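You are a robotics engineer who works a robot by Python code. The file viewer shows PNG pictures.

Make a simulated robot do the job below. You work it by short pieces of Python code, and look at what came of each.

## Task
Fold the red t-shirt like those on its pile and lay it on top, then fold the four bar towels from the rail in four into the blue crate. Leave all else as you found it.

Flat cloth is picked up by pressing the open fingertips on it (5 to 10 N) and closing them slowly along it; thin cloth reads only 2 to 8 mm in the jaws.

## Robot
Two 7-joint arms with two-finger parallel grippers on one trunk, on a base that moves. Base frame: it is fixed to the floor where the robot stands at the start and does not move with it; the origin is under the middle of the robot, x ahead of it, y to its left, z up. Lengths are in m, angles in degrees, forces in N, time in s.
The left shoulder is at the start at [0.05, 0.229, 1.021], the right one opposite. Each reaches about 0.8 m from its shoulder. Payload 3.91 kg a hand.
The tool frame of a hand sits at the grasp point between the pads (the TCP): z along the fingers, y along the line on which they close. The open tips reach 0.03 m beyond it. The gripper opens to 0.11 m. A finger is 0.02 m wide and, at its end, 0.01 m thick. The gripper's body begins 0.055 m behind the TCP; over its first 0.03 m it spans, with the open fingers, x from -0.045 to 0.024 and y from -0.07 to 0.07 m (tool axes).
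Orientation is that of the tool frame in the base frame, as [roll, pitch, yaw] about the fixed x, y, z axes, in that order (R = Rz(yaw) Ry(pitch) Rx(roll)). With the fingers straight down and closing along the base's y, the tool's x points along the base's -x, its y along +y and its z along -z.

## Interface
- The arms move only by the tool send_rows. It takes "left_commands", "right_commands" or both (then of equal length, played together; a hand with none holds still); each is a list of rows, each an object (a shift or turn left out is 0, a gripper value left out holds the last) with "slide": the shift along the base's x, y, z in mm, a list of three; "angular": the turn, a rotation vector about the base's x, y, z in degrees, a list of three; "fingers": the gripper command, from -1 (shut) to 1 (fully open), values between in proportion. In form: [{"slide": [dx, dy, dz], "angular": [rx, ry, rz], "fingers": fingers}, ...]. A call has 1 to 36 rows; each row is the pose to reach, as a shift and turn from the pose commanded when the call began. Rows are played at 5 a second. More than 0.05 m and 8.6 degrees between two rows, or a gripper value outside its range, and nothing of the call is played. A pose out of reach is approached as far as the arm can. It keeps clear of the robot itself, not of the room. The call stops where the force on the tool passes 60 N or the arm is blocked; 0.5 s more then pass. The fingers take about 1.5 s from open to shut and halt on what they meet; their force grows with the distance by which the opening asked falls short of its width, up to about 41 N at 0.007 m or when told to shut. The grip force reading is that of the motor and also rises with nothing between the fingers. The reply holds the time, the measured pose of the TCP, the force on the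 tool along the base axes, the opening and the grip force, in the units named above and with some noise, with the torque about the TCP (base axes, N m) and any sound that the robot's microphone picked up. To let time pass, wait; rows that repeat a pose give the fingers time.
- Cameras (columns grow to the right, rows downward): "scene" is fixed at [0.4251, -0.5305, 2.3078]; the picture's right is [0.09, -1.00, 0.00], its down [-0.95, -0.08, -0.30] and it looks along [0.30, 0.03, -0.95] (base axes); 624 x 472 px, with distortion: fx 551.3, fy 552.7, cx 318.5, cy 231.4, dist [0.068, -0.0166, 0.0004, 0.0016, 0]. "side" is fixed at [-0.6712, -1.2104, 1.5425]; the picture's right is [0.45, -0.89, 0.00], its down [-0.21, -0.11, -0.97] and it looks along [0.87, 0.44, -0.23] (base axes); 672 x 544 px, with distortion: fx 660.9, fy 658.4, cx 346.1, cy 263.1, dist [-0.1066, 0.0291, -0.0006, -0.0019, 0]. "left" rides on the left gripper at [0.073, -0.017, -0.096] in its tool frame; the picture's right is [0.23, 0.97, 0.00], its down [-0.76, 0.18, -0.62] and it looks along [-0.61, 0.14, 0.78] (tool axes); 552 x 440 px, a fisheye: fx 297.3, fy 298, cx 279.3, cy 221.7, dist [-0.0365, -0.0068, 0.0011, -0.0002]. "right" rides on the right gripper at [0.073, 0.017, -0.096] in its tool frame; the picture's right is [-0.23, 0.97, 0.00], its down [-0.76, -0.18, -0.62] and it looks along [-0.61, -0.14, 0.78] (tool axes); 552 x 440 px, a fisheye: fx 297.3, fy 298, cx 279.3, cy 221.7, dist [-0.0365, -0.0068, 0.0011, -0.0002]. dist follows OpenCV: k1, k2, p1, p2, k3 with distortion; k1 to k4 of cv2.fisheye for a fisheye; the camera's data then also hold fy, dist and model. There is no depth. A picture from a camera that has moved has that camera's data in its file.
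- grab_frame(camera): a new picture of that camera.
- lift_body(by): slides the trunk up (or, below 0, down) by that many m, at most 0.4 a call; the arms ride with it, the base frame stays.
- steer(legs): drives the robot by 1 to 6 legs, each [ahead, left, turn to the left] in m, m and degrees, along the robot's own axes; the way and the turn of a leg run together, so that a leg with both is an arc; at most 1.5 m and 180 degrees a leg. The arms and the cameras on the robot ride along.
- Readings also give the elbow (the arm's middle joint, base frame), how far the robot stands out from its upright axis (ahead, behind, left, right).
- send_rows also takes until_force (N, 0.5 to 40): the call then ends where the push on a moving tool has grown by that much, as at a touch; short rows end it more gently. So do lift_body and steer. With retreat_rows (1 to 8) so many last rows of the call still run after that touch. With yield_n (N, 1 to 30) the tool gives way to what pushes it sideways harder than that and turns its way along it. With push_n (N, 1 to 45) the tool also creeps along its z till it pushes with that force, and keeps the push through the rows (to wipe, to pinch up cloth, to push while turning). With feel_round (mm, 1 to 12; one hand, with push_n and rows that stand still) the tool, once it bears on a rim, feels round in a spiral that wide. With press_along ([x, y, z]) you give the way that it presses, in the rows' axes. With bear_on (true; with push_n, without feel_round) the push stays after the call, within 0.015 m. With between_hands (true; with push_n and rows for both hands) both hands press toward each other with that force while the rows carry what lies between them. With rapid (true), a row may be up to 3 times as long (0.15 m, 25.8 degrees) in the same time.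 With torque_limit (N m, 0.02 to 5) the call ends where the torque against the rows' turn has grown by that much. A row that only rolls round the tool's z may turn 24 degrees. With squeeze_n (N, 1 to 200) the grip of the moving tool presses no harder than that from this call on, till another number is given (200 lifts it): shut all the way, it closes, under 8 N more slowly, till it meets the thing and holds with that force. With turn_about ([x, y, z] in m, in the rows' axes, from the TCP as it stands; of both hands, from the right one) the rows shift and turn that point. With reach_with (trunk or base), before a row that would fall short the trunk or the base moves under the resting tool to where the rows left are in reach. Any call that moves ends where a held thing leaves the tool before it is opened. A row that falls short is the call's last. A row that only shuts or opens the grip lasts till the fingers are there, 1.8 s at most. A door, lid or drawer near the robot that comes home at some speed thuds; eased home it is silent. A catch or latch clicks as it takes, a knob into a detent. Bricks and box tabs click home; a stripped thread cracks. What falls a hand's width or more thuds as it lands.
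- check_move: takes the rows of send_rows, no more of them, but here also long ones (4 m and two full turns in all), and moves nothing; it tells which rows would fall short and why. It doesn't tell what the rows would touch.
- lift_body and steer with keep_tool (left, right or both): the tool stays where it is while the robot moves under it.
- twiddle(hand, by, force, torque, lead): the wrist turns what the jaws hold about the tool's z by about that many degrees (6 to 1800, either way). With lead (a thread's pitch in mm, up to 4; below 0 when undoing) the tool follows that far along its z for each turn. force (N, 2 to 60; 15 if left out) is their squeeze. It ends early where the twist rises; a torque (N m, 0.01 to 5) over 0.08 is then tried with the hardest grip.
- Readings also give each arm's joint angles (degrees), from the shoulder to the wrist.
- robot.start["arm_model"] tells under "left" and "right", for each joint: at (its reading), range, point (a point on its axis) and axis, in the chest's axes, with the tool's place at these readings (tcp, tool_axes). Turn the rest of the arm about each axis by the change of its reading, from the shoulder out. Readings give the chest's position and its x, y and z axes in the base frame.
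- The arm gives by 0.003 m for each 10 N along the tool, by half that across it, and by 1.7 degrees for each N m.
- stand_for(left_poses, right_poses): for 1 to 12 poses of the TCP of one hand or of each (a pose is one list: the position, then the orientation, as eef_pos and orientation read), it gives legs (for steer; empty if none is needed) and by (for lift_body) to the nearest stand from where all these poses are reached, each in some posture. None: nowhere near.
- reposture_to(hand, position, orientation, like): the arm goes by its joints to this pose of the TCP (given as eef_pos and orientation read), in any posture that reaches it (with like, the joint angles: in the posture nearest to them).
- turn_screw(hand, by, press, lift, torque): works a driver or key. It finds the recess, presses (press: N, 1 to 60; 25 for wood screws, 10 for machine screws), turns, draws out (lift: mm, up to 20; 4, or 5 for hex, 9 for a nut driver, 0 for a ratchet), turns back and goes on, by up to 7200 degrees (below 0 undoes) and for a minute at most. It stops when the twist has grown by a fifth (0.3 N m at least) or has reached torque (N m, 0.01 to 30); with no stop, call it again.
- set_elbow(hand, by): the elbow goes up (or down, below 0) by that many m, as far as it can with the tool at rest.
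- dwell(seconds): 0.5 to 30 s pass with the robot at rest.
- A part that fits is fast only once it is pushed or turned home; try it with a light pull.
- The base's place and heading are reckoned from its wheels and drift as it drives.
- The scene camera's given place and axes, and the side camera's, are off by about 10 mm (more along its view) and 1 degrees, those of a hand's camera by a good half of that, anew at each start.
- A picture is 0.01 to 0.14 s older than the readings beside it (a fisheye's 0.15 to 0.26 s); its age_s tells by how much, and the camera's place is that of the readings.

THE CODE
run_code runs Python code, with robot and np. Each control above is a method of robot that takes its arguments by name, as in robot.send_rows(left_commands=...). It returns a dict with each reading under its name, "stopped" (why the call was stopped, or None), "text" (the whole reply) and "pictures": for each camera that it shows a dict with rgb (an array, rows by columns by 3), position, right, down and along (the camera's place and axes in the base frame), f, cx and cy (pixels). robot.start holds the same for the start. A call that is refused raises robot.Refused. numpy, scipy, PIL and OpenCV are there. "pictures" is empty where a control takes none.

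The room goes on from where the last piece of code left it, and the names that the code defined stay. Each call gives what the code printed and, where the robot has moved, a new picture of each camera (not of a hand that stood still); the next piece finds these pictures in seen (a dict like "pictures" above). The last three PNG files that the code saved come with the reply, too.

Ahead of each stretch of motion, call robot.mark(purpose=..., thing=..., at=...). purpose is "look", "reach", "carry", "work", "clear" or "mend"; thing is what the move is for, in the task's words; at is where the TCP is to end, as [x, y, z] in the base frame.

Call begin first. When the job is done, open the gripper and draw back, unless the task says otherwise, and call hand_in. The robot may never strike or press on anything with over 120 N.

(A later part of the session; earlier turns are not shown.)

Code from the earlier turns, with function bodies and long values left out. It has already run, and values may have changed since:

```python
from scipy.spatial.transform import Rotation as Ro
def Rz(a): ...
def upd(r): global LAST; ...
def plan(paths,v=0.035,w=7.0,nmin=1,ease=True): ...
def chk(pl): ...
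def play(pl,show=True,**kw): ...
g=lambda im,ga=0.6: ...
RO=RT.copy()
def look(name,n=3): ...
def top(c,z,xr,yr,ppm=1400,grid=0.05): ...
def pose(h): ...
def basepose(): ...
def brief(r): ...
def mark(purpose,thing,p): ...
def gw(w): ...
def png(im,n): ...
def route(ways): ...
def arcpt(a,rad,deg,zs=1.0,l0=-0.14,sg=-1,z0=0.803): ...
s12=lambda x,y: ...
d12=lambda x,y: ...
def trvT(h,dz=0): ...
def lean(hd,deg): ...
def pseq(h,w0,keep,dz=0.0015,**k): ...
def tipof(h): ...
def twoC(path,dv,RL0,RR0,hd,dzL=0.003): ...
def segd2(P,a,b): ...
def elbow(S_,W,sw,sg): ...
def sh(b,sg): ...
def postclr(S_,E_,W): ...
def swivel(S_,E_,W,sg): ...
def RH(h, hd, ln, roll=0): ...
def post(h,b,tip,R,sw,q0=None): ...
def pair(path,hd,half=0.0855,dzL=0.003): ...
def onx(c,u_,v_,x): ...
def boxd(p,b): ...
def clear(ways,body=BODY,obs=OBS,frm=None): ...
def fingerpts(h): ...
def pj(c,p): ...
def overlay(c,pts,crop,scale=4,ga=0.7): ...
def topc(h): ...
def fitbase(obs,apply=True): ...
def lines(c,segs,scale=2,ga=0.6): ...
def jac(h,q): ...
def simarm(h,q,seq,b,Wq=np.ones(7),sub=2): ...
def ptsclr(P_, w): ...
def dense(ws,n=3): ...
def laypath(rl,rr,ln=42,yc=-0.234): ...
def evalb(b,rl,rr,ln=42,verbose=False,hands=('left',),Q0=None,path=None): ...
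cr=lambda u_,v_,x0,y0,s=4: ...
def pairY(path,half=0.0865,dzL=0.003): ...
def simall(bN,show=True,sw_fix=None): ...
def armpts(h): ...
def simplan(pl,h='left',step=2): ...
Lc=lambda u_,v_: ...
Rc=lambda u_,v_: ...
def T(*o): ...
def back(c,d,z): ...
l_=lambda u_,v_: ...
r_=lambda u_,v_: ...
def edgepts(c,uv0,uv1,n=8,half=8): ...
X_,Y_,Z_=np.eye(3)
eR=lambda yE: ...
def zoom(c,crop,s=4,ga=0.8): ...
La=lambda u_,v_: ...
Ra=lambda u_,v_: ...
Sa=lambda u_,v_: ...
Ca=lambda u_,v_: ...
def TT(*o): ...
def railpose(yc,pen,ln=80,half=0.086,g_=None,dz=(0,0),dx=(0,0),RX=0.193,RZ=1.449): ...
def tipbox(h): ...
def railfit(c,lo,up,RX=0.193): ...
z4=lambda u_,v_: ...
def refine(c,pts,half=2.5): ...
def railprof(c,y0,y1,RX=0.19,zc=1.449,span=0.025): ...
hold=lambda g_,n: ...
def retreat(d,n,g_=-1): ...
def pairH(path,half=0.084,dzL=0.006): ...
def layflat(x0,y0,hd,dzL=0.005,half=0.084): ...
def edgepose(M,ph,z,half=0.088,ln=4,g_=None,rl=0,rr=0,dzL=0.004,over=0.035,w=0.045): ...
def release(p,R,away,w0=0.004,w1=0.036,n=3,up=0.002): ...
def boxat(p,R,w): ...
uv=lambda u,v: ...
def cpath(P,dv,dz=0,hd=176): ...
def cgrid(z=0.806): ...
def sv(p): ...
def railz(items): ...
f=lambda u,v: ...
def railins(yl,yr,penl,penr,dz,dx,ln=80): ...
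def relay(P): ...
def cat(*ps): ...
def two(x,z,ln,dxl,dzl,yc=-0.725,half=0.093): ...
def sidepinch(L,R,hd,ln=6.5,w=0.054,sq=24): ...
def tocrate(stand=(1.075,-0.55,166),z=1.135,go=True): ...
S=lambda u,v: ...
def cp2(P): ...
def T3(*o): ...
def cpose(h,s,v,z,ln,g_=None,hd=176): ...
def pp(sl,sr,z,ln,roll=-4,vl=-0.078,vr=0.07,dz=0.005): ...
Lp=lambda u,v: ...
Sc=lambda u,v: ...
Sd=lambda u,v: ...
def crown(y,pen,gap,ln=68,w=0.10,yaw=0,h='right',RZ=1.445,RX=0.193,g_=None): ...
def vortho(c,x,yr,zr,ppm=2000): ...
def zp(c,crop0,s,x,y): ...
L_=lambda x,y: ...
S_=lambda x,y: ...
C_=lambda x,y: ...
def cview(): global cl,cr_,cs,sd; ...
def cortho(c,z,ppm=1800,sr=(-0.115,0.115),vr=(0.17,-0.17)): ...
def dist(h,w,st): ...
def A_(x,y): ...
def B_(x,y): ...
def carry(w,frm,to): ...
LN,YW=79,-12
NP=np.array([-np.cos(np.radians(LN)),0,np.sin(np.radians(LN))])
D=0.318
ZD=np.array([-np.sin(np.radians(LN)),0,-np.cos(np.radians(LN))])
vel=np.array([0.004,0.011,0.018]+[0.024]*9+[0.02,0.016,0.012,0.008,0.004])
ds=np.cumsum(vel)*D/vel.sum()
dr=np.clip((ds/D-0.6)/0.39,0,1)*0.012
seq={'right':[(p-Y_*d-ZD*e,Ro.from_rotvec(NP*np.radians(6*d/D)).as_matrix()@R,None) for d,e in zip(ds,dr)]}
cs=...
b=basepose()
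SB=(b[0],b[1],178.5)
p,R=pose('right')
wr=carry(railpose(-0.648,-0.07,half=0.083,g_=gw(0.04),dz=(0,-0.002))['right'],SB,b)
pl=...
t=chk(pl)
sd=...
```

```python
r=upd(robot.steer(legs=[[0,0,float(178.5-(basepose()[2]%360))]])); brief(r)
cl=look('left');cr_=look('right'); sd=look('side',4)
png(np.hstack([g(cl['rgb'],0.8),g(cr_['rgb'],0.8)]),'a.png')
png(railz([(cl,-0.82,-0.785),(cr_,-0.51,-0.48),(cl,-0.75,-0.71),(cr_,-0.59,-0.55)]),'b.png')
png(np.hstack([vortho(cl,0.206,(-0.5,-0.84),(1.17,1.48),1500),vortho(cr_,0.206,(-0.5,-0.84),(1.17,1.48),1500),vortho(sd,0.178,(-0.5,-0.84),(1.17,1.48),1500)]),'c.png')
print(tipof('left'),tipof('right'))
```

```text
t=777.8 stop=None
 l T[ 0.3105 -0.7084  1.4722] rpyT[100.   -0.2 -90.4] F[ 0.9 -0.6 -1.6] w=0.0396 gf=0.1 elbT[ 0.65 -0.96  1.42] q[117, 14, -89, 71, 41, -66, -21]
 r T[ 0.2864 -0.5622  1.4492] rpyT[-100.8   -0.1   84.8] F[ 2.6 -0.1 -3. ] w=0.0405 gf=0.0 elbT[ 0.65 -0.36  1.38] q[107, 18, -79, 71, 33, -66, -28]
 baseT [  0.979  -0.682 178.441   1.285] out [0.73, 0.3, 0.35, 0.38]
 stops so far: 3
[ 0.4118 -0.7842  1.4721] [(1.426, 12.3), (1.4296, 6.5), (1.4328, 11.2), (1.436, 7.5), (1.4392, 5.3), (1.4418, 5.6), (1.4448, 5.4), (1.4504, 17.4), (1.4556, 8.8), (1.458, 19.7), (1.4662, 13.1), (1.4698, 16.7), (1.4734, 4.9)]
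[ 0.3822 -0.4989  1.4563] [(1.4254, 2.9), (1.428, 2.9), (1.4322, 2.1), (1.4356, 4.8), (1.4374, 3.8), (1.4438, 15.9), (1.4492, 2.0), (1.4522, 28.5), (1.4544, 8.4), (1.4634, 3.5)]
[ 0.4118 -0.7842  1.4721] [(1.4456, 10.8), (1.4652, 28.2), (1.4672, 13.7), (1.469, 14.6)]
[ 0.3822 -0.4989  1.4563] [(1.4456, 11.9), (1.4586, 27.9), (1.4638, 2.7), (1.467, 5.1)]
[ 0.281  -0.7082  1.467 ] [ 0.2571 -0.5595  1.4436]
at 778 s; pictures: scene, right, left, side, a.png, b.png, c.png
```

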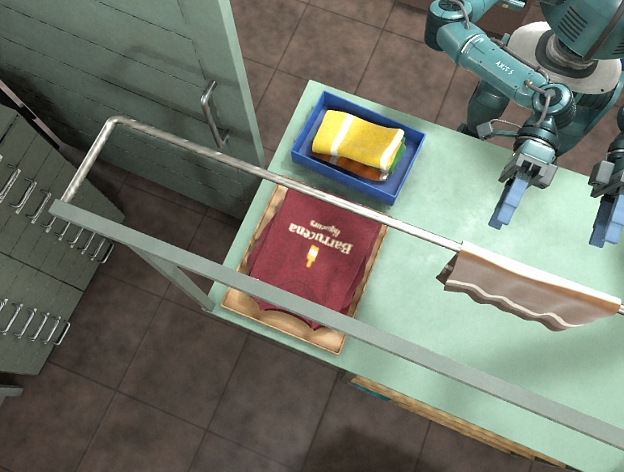

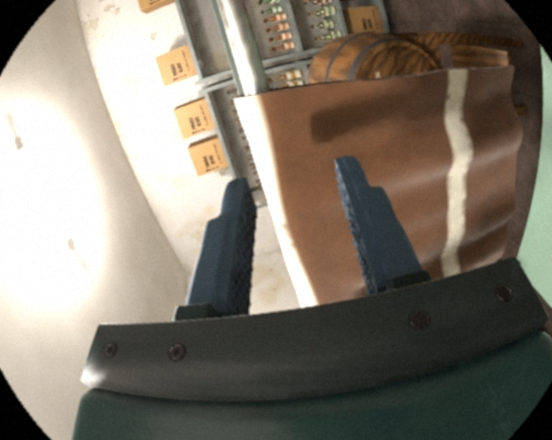

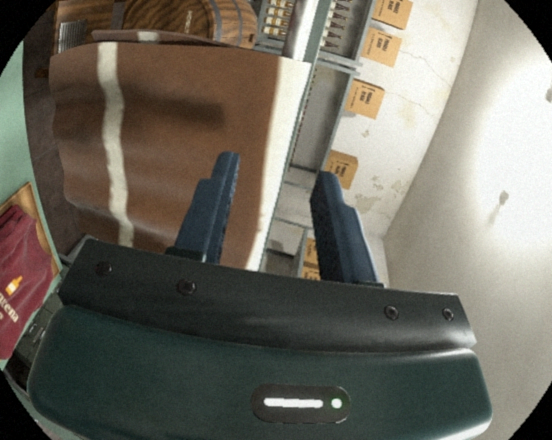

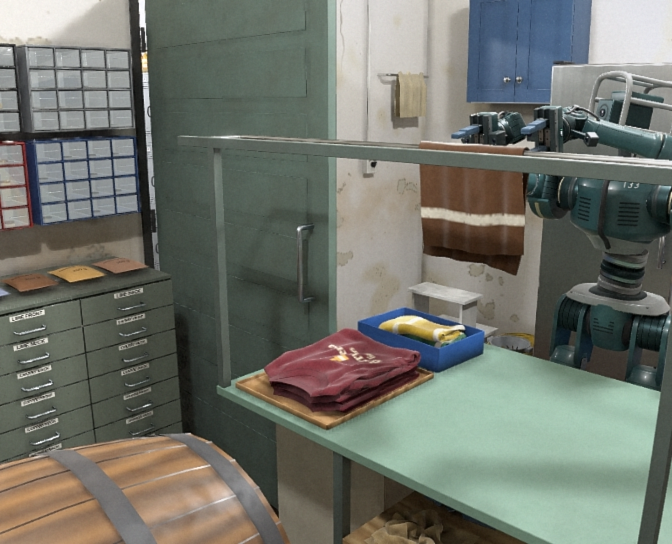

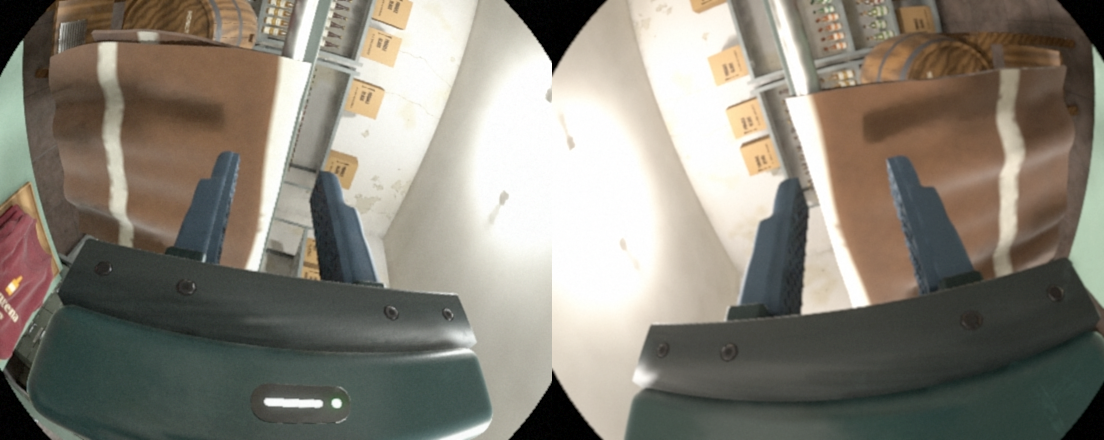

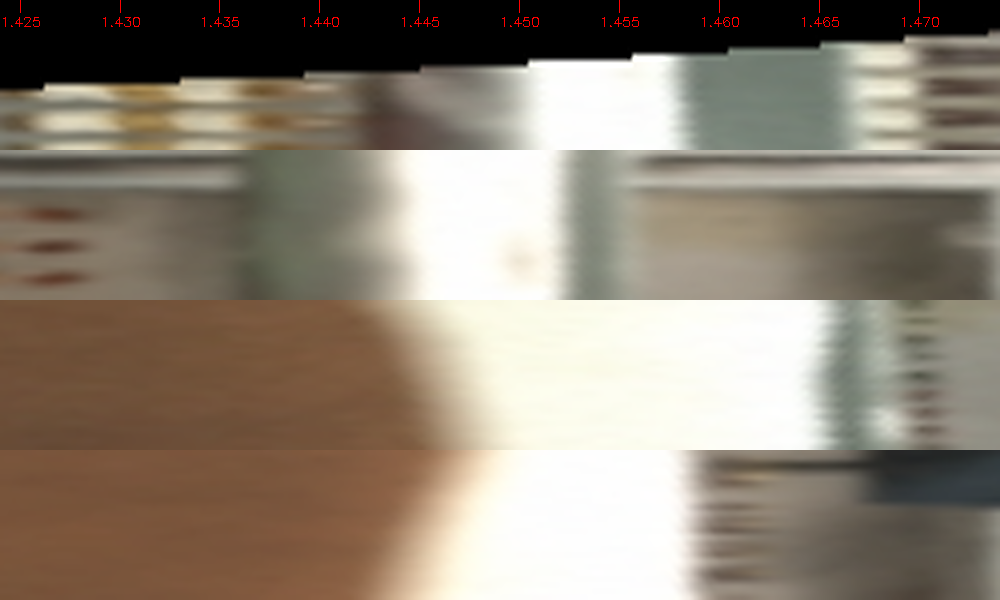

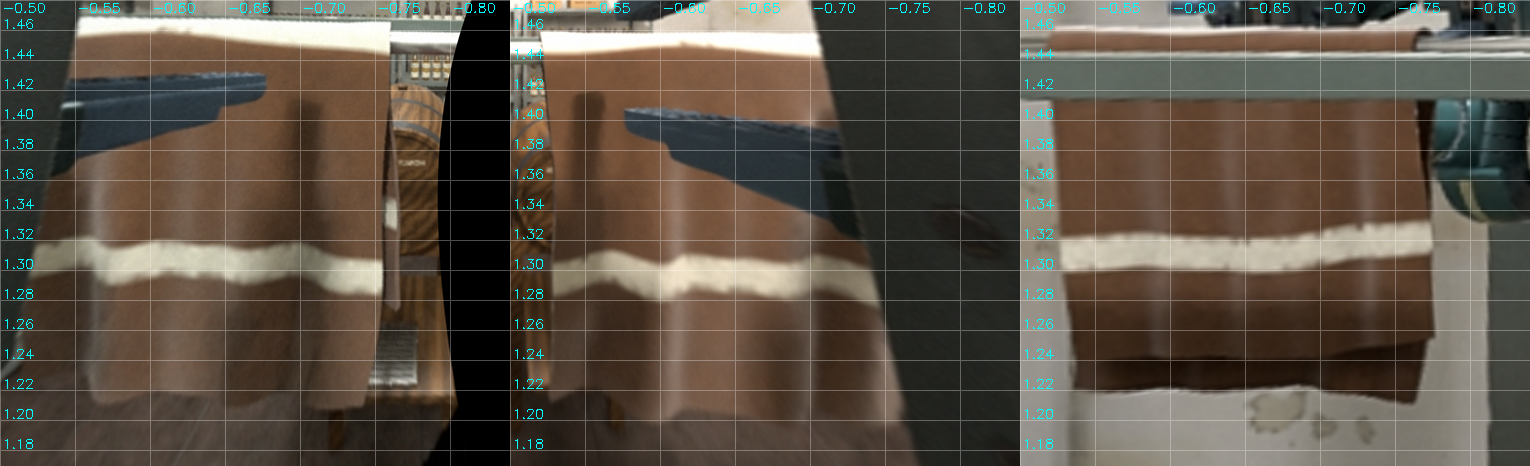

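```python
cs=look('scene',4)
im=lines(cs,tipbox('left')+tipbox('right')+[((0.193,-0.3,1.449),(0.193,-0.5,1.449))],5,1.0)
png(im[800:1500,2100:3120],'a.png')
ri=railins(-0.726,-0.555,0.013,0.018,dz=(0.003,-0.0035),dx=(0.001,-0.002))
pre=railins(-0.726,-0.555,-0.03,-0.03,dz=(0.003,-0.0035),dx=(0.001,-0.002))
print(dist('left',ri['left'],basepose()),dist('right',ri['right'],basepose()),chk(plan({h:[pre[h],ri[h]] for h in ri},v=0.02)))
```

```text
0.592 0.588 every row is in reach
at 778 s; pictures: scene, side, a.png
```

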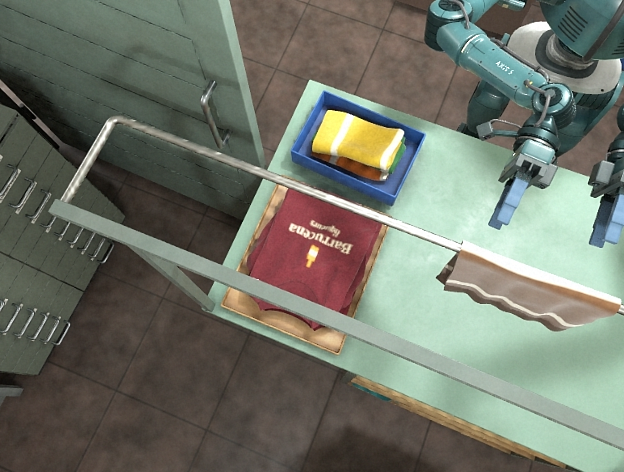

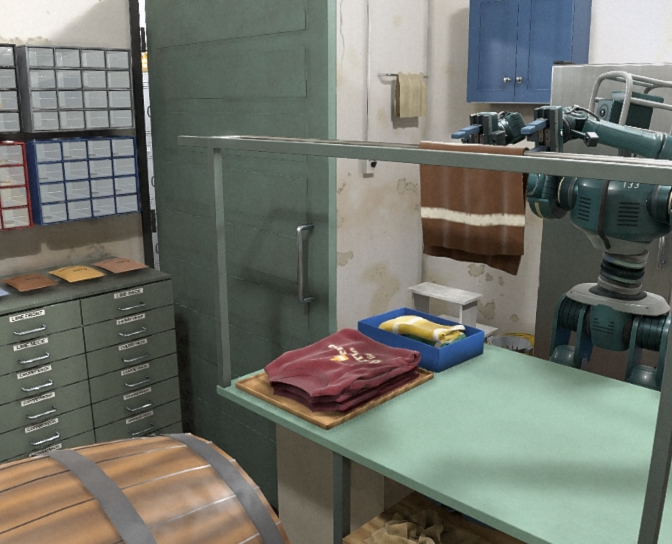

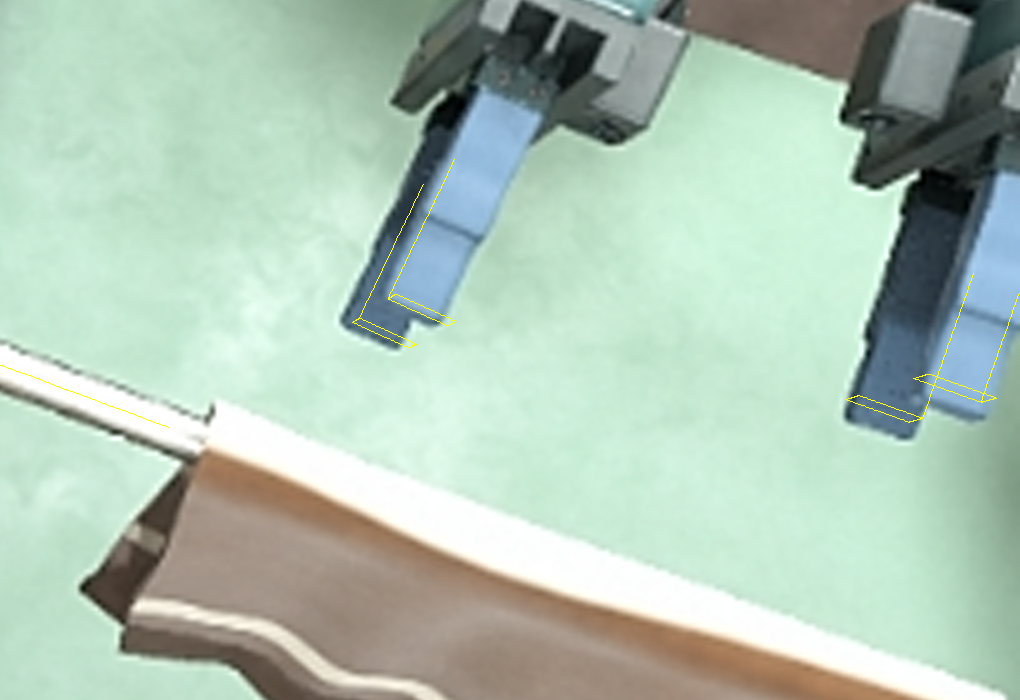

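```python
DX=(0.003,-0.001)
ri=railins(-0.726,-0.555,0.014,0.018,dz=(0.003,-0.0035),dx=DX)
pre=railins(-0.726,-0.555,-0.026,-0.026,dz=(0.003,-0.0035),dx=DX)
r=play(plan({h:[pre[h]] for h in ri},v=0.018),show=False)
r=play(plan({h:[ri[h]] for h in ri},v=0.008),until_force=7)
if not r['stopped']:
    r=play(hold(-1,3),squeeze_n=10)
    cl=look('left');cr_=look('right'); png(np.hstack([g(cl['rgb'],0.8),g(cr_['rgb'],0.8)]),'a.png')
    if min(r['left_gripper_width'],r['right_gripper_width'])>0.018:
        mark('carry','brown bar towel',[0.46,-0.72,1.1])
        r=play(retreat(0.017+0.026,19))
        cl=look('left');cr_=look('right'); png(np.hstack([g(cl['rgb'],0.8),g(cr_['rgb'],0.8)]),'b.png')
```

```text
t=781.4 stop=None
 l T[ 0.2131 -0.7255  1.4549] rpyT[100.    0.  -89.9] F[ 1.  -0.5 -1.8] w=0.0396 gf=0.1 elbT[ 0.63 -0.89  1.39] q[110, 2, -88, 38, 43, -48, -35]
 r T[ 0.2036 -0.5548  1.448 ] rpyT[-100.1   -0.1   90. ] F[ 3.3  0.1 -2.5] w=0.0405 gf=0.0 elbT[ 0.64 -0.42  1.37] q[105, 7, -76, 39, 40, -45, -46]
 baseT [  0.979  -0.681 178.412   1.285] out [0.81, 0.3, 0.3, 0.32]
 left joints allow a turn about the tool's z of: [140.0, -230.0] | right joints allow a turn about the tool's z of: [260.0, -140.0] | stops so far: 3
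t=783.6 stop=None
 l T[ 0.212  -0.7252  1.4552] rpyT[100.    0.  -90.3] F[ 1.1 -0.7 -1.6] w=0.0219 gf=7.8 elbT[ 0.63 -0.89  1.39] q[110, 2, -88, 38, 43, -47, -36]
 r T[ 0.2041 -0.5544  1.4459] rpyT[-100.4    0.    89.9] F[ 5.6 -0.4 -3.4] w=0.0222 gf=6.4 elbT[ 0.64 -0.42  1.37] q[105, 7, -76, 40, 40, -45, -45]
 baseT [  0.979  -0.681 178.412   1.285] out [0.81, 0.3, 0.3, 0.32]
 left joints allow a turn about the tool's z of: [140.0, -230.0] | right joints allow a turn about the tool's z of: [260.0, -140.0] | stops so far: 3
t=788.0 stop=None
 l T[ 0.2547 -0.7255  1.4627] rpyT[ 99.8  -0.1 -90.2] F[ 0.4 -0.5 -1.7] w=0.0126 gf=8.9 elbT[ 0.64 -0.94  1.41] q[113, 10, -90, 57, 41, -56, -27]
 r T[ 0.2455 -0.5551  1.4558] rpyT[-99.9   0.2  90. ] F[ 2.8 -0.2 -2.7] w=0.0066 gf=10.5 elbT[ 0.65 -0.38  1.37] q[106, 16, -78, 58, 37, -54, -37]
 baseT [  0.979  -0.681 178.412   1.285] out [0.77, 0.3, 0.33, 0.36]
 left joints allow a turn about the tool's z of: [160.0, -250.0] | right joints allow a turn about the tool's z of: [260.0, -160.0] | stops so far: 3
at 789 s; pictures: scene, right, left, side, a.png, b.png
```

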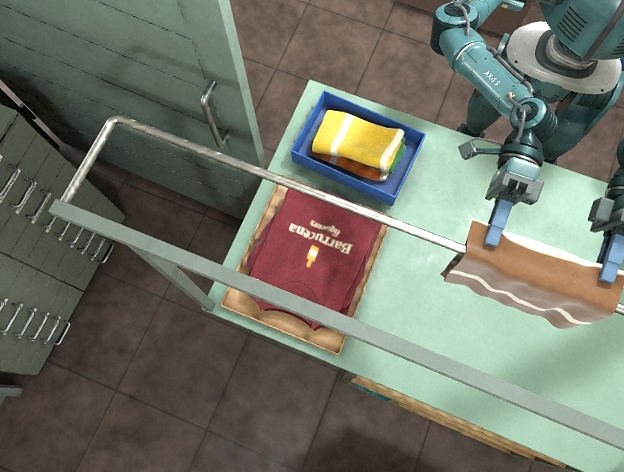

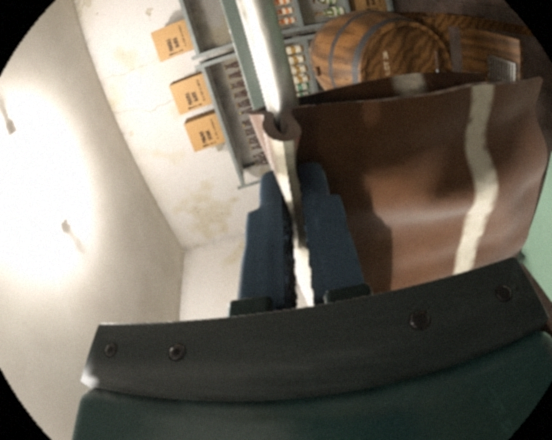

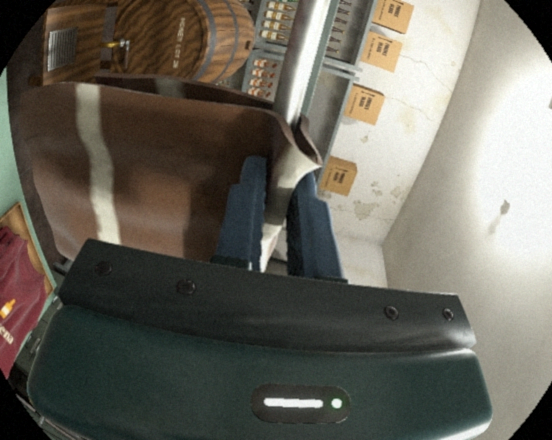

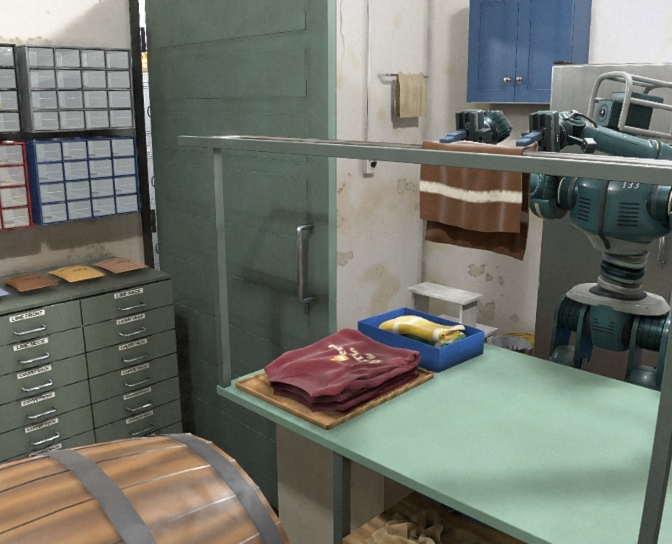

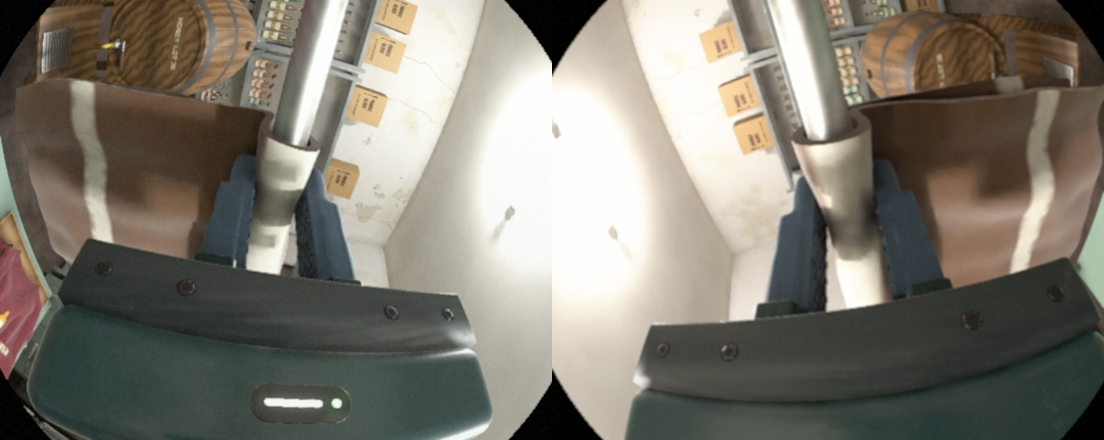

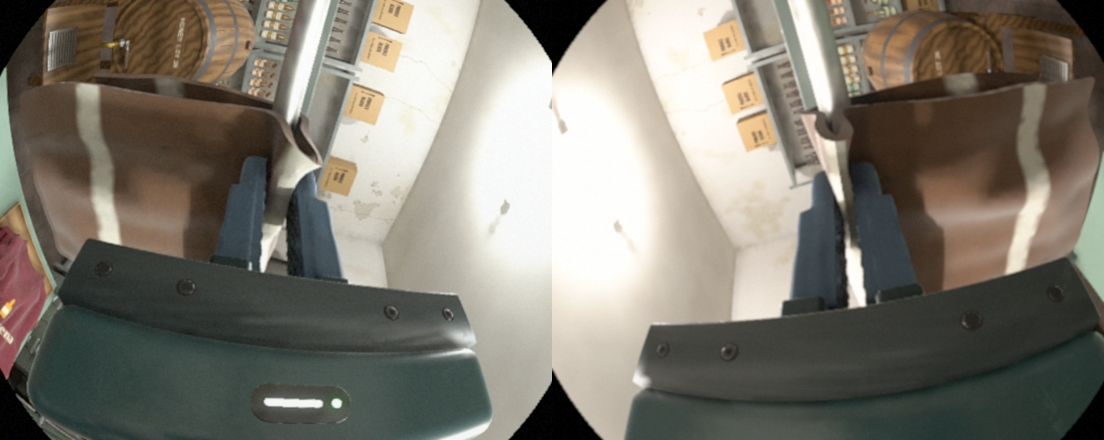

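```python
y=-0.6403
path=[(np.array([0.235,y,1.450]),80,-1,180),(np.array([0.31,y,1.425]),80,-1,180)]
pl=plan(pairH(path,0.0845,0.006),v=0.014,w=6)
r=play(pl,squeeze_n=18)
if not r['stopped'] and min(r['left_gripper_width'],r['right_gripper_width'])>0.0045:
    path=[(np.array([0.42,y-0.012,1.34]),78,None,180),(np.array([0.445,-0.70,1.20]),68,None,180),(np.array([0.44,-0.72,1.08]),55,None,179)]
    pl=plan(pairH(path,0.0845,0.006),v=0.028,w=6); t=chk(pl); print(len(pl['left']),t)
    if t.startswith('every'): r=play(pl)
cl=look('left');cr_=look('right'); sd=look('side',4); cs=look('scene')
png(np.hstack([g(cl['rgb'],0.7),g(cr_['rgb'],0.7)]),'a.png')
png(zoom(sd,(480,275,620,415),7,0.7),'b.png')
png(np.hstack([zoom(cl,(85,30,215,120),6,0.7),zoom(cr_,(370,45,500,135),6,0.7)]),'d.png')
```

```text
t=790.7 stop=None
 l T[ 0.3397 -0.725   1.4357] rpyT[100.2   0.1 -90. ] F[ 0.7  0.  -2. ] w=0.0111 gf=16.5 elbT[ 0.65 -0.99  1.41] q[115, 21, -90, 86, 37, -71, -14]
 r T[ 0.3399 -0.5554  1.4295] rpyT[-100.1    0.    89.9] F[ 2.6 -0.3 -3. ] w=0.0060 gf=16.1 elbT[ 0.67 -0.31  1.36] q[104, 29, -77, 91, 32, -70, -25]
 baseT [  0.979  -0.68  178.412   1.285] out [0.68, 0.3, 0.38, 0.43]
 left joints allow a turn about the tool's z of: [190.0, -250.0] | right joints allow a turn about the tool's z of: [260.0, -190.0] | stops so far: 3
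16 every row is in reach
t=794.9 stop=None
 l T[ 0.463  -0.8047  1.1026] rpyT[124.8   0.  -90.8] F[ 0.6 -0.3 -1.2] w=0.0111 gf=17.2 elbT[ 0.67 -1.09  1.29] q[92, 42, -107, 122, 25, -76, 8]
 r T[ 0.4659 -0.6367  1.0976] rpyT[-125.    0.   89.] F[ 1.7 -0.2 -2.7] w=0.0060 gf=15.5 elbT[ 0.65 -0.34  1.23] q[79, 23, -93, 112, 23, -88, 2]
 baseT [  0.979  -0.681 178.412   1.285] out [0.55, 0.3, 0.49, 0.39]
 left joints allow a turn about the tool's z of: [210.0, -250.0] | right joints allow a turn about the tool's z of: [230.0, -220.0] | stops so far: 3
at 798 s; pictures: scene, right, left, side, a.png, b.png, d.png
```

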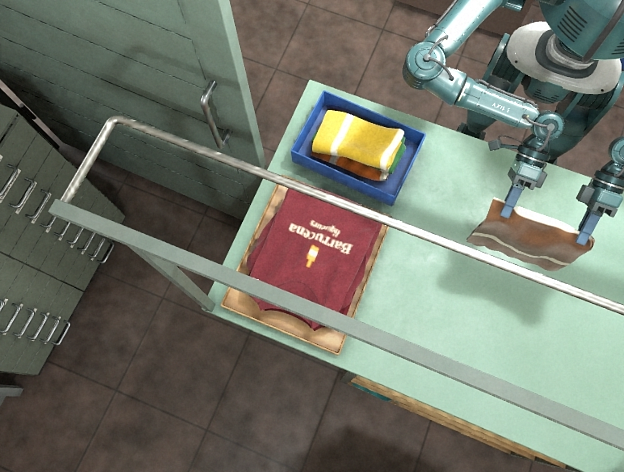

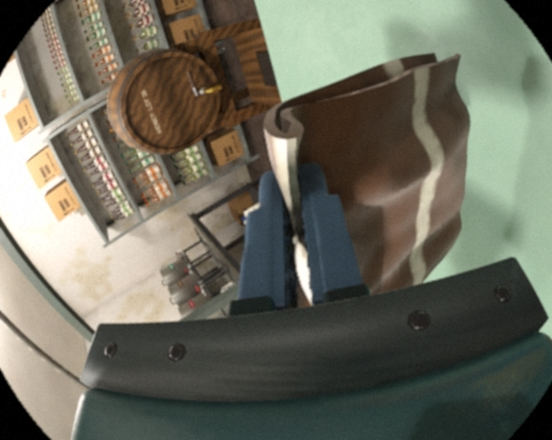

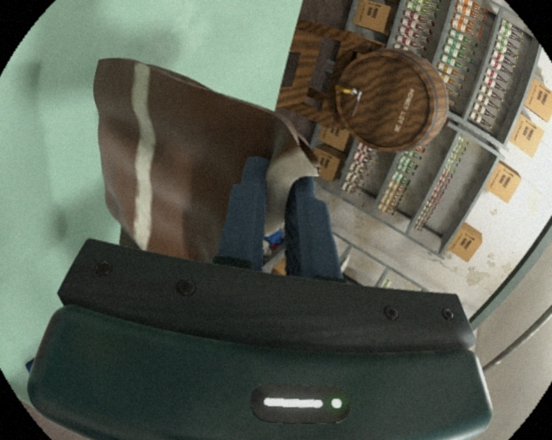

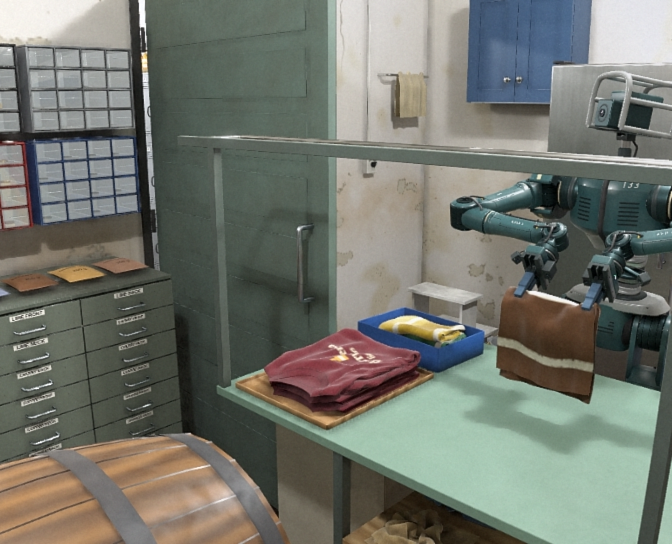

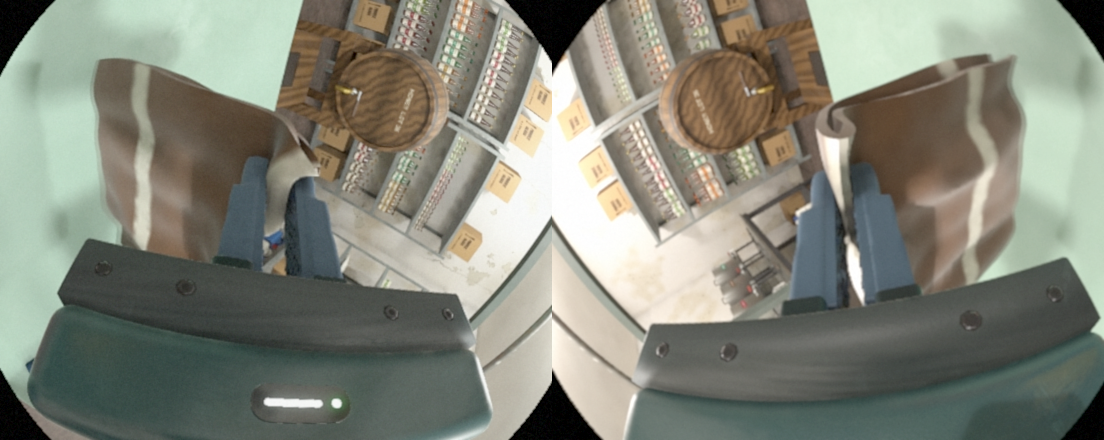

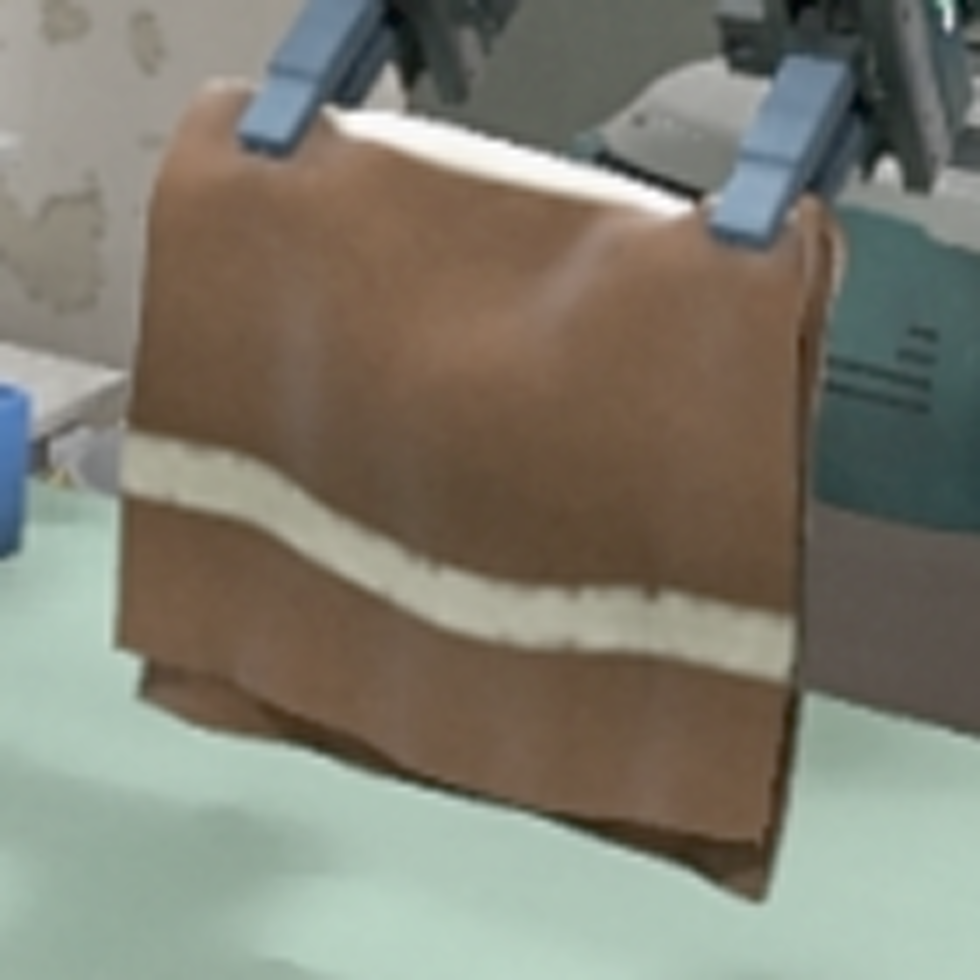

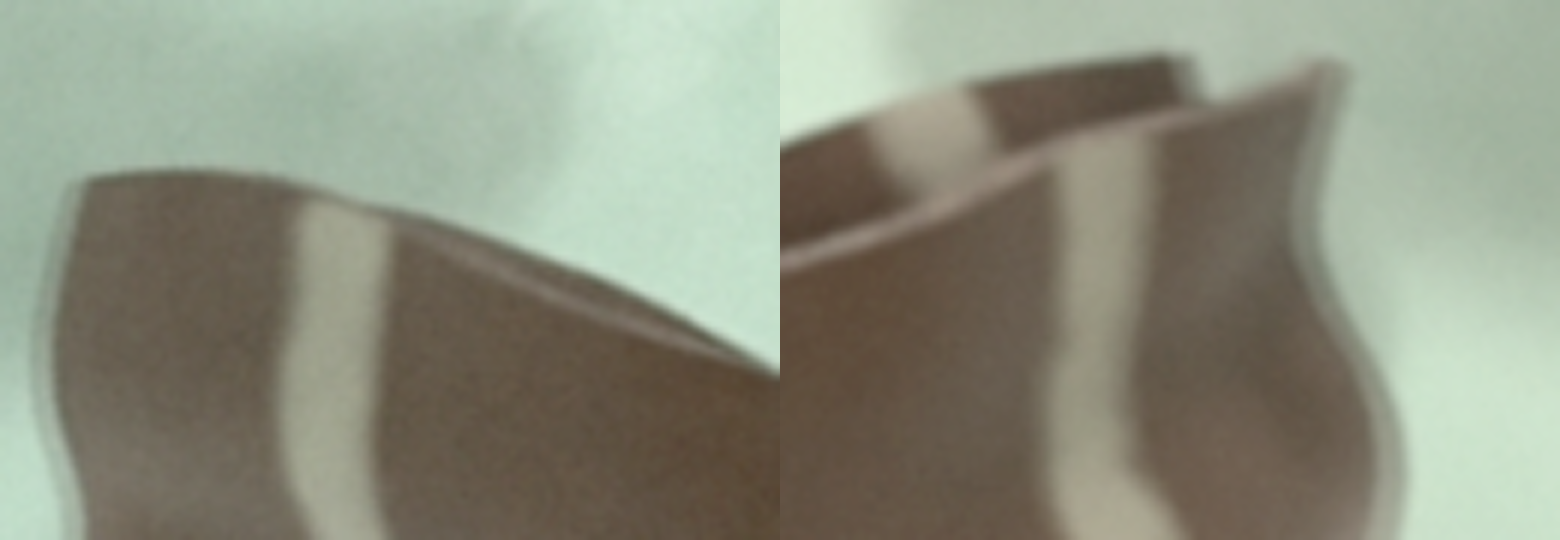

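```python
S_=lambda x,y: zp(sd,(480,275),7,x,y)
print('F-',TT(zp(cl,(85,30),6,78,182),S_(763,900)))
print('N- on x',[onx(*S_(757,843),x).round(3) for x in (0.425,0.435)])
print('F+',TT(zp(cr_,(370,45),6,1338-780,60),S_(140,695)))
print('N+',TT(zp(cr_,(370,45),6,1175-780,52),S_(117,648)))
print('N mid',[onx(*S_(450,790),x).round(3) for x in (0.415,0.43)])
print(tipof('left'),tipof('right'))
```

```text
F- (array([ 0.437, -0.833,  0.864]), array([0.0041, 0.0041]))
N- on x [array([ 0.425, -0.838,  0.889]), array([ 0.435, -0.834,  0.884])]
F+ (array([ 0.437, -0.602,  0.87 ]), array([0.0029, 0.0029]))
N+ (array([ 0.419, -0.601,  0.894]), array([0.0027, 0.0027]))
N mid [array([ 0.415, -0.733,  0.88 ]), array([ 0.43 , -0.726,  0.873])]
[ 0.4384 -0.8043  1.0855] [ 0.4414 -0.6363  1.0804]
at 798 s; pictures: none, as the robot has not moved
```

```python
x0,y0,hd=0.440,-0.72,178
uu_=-Rz(hd)@X_; o=np.array([x0,y0,0])
P1=[(0.0,1.018,49),(0.007,1.002,47),(0.004,0.987,44)]
P2=[(0.028,0.984,41),(0.066,0.958,35),(0.128,0.890,25),(0.186,0.822,15)]
mark('work','brown bar towel',[0.63,-0.725,0.85])
pl=plan(pairH([(o+uu_*s+[0,0,z],ln,None,hd) for s,z,ln in P1],0.0845,0.004),v=0.016,w=5); t=chk(pl); print(len(pl['left']),t)
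if t.startswith('every'):
    r=play(pl,show=False); sd=look('side',2); png(zoom(sd,(480,310,630,450),6,0.7),'d.png')
    pl=plan(pairH([(o+uu_*s+[0,0,z],ln,None,hd) for s,z,ln in P2],0.0845,0.004),v=0.02,w=5); t=chk(pl); print(len(pl['left']),t)
    if t.startswith('every') and not r['stopped']: r=play(pl)
cl=look('left');cr_=look('right'); sd=look('side',4); cs=look('scene')
png(np.hstack([g(cl['rgb'],0.8),g(cr_['rgb'],0.8)]),'a.png')
png(zoom(sd,(480,330,660,460),6,0.7),'b.png')
```

```text
7 every row is in reach
14 every row is in reach
t=804.2 stop=None
 l T[ 0.6302 -0.8118  0.8554] rpyT[165.1   0.2 -92.1] F[ 0.5  0.1 -0.2] w=0.0087 gf=20.6 elbT[ 0.68 -1.08  1.18] q[69, 38, -118, 116, 37, -64, 8]
 r T[ 0.6366 -0.6423  0.851 ] rpyT[-165.2    0.    87.9] F[ 0.5  0.4 -0.8] w=0.0060 gf=15.0 elbT[ 0.7  -0.35  1.11] q[54, 21, -101, 105, 36, -79, 6]
 baseT [  0.979  -0.681 178.412   1.285] out [0.38, 0.3, 0.47, 0.38]
 left joints allow a turn about the tool's z of: [200.0, -240.0] | right joints allow a turn about the tool's z of: [210.0, -210.0] | stops so far: 3
at 804 s; pictures: scene, right, left, side, d.png, a.png, b.png
```

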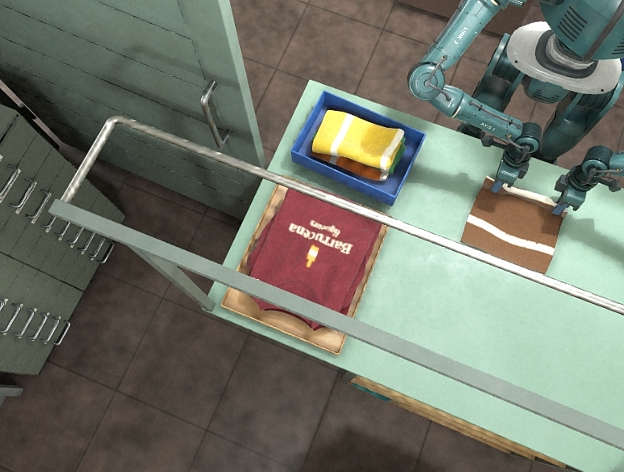

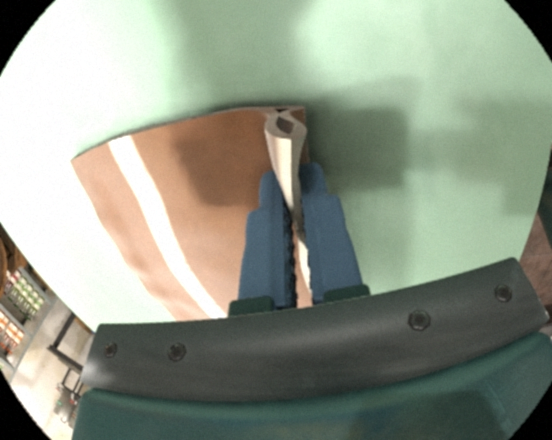

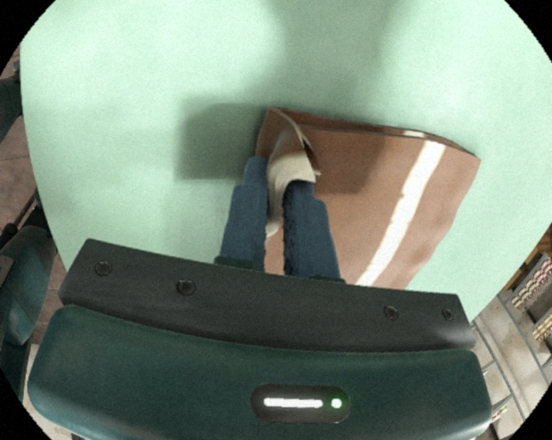

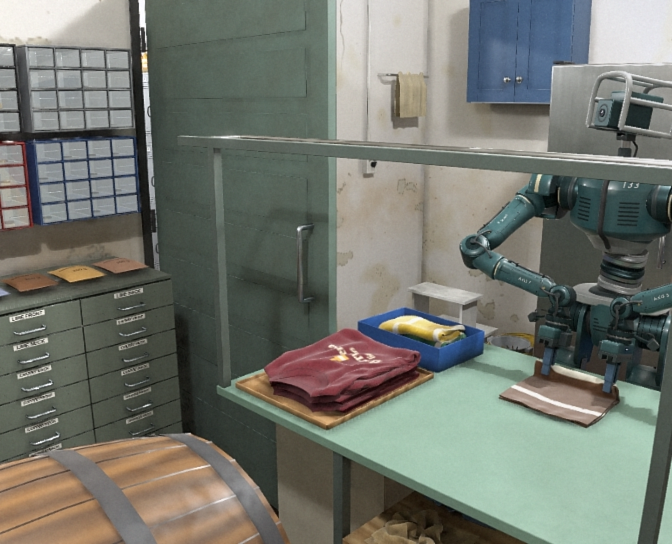

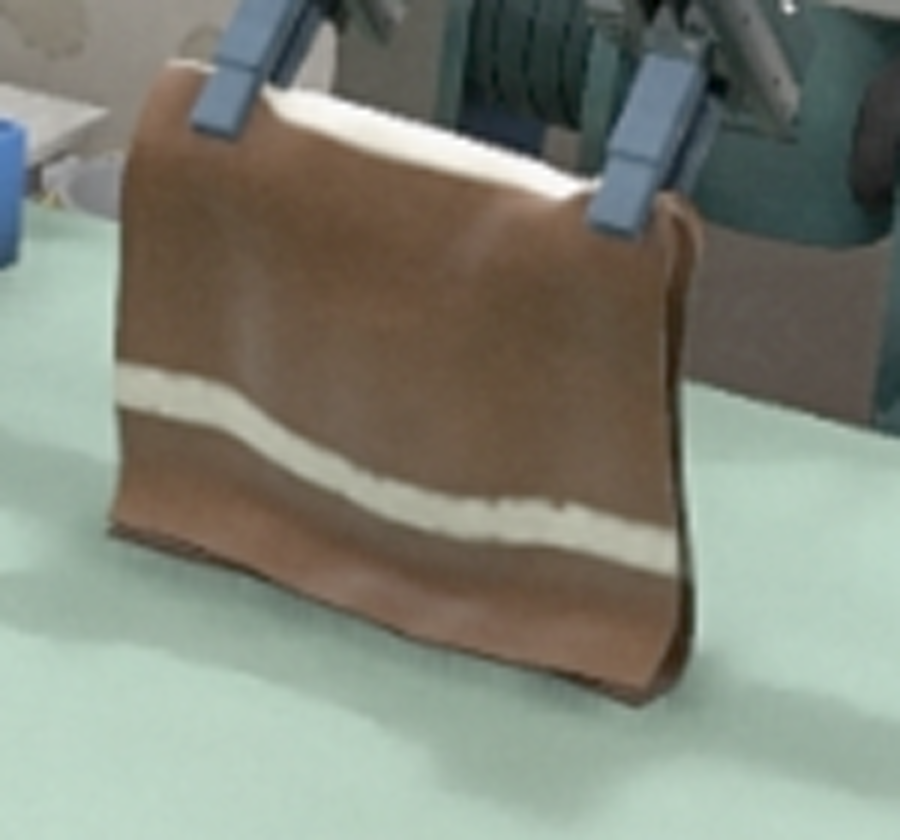

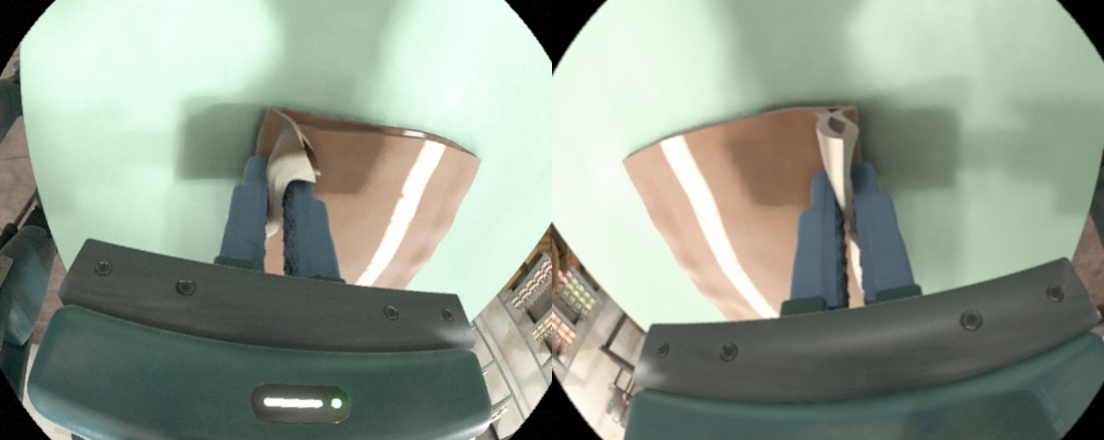

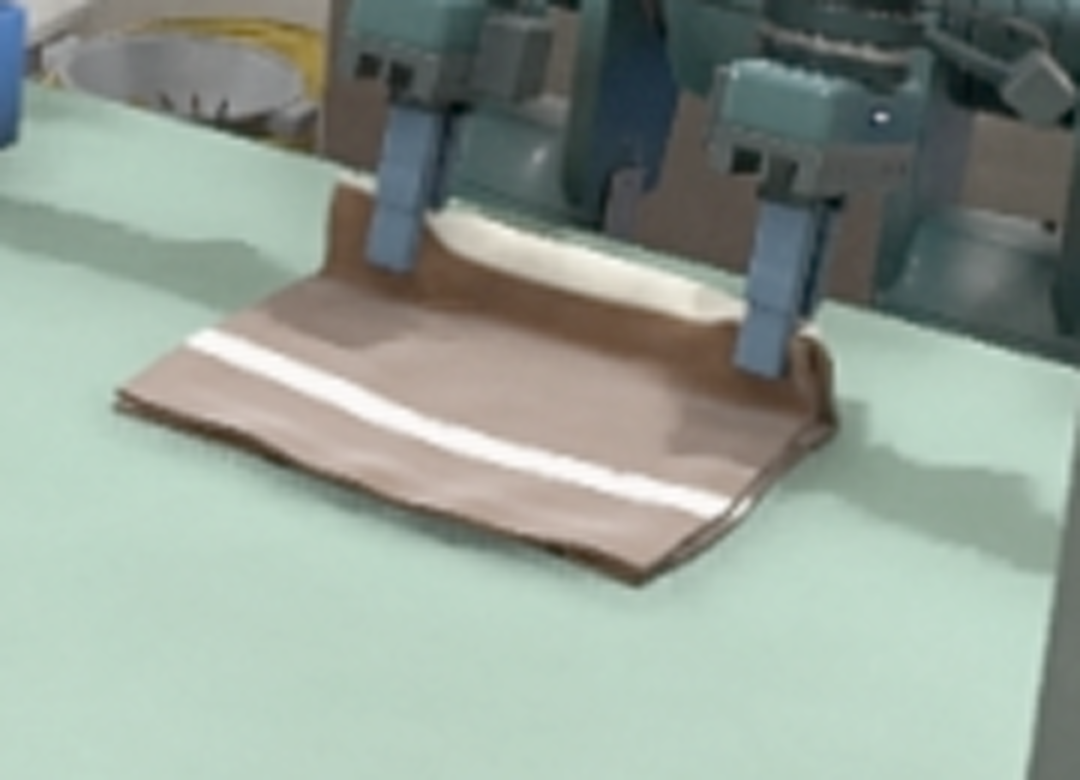

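```python
seq={}
for h in ('left','right'):
    p,R=pose(h); nr=R[:,1]*np.sign(R[:,1]@uu_)
    s=[]; p=p+uu_*0.002
    for i in range(1,5):
        wd=0.009+0.009*i; s.append((p+nr*(wd-0.009)/2+[0,0,0.0025*i],R,gw(wd)))
    p1=s[-1][0]
    s+=[(p1+uu_*0.008+[0,0,0.004],R,gw(0.045)),(p1+uu_*0.016+[0,0,0.012],R,gw(0.045)),(p1+uu_*0.02+[0,0,0.024],R,gw(0.045))]
    seq[h]=s
t=chk(seq); print(t)
if t.startswith('every'):
    mark('clear','brown bar towel',[0.67,-0.725,0.885])
    r=play(seq,squeeze_n=200)
    cl=look('left');cr_=look('right'); sd=look('side',4); cs=look('scene')
    png(np.hstack([g(cl['rgb'],1),g(cr_['rgb'],1)]),'a.png')
    png(zoom(sd,(480,330,660,460),6),'b.png')
    png(np.hstack([top(c_,0.808,(0.38,0.70),(-0.56,-0.88),1600) for c_ in (cs,cl,cr_)]),'c.png')
```

```text
every row is in reach
t=806.1 stop=None
 l T[ 0.6698 -0.8133  0.8843] rpyT[165.1   0.2 -92.1] F[ 0.7 -0.3 -0.2] w=0.0447 gf=0.2 elbT[ 0.69 -1.09  1.19] q[70, 40, -119, 126, 34, -71, 13]
 r T[ 0.676  -0.6444  0.8801] rpyT[-165.1   -0.1   87.9] F[ 0.3  0.2 -1.1] w=0.0450 gf=0.2 elbT[ 0.7  -0.35  1.11] q[55, 21, -102, 115, 35, -86, 12]
 baseT [  0.979  -0.681 178.412   1.285] out [0.36, 0.3, 0.48, 0.38]
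 left joints allow a turn about the tool's z of: [210.0, -240.0] | right joints allow a turn about the tool's z of: [200.0, -220.0] | stops so far: 3
at 806 s; pictures: scene, right, left, side, a.png, b.png, c.png
```

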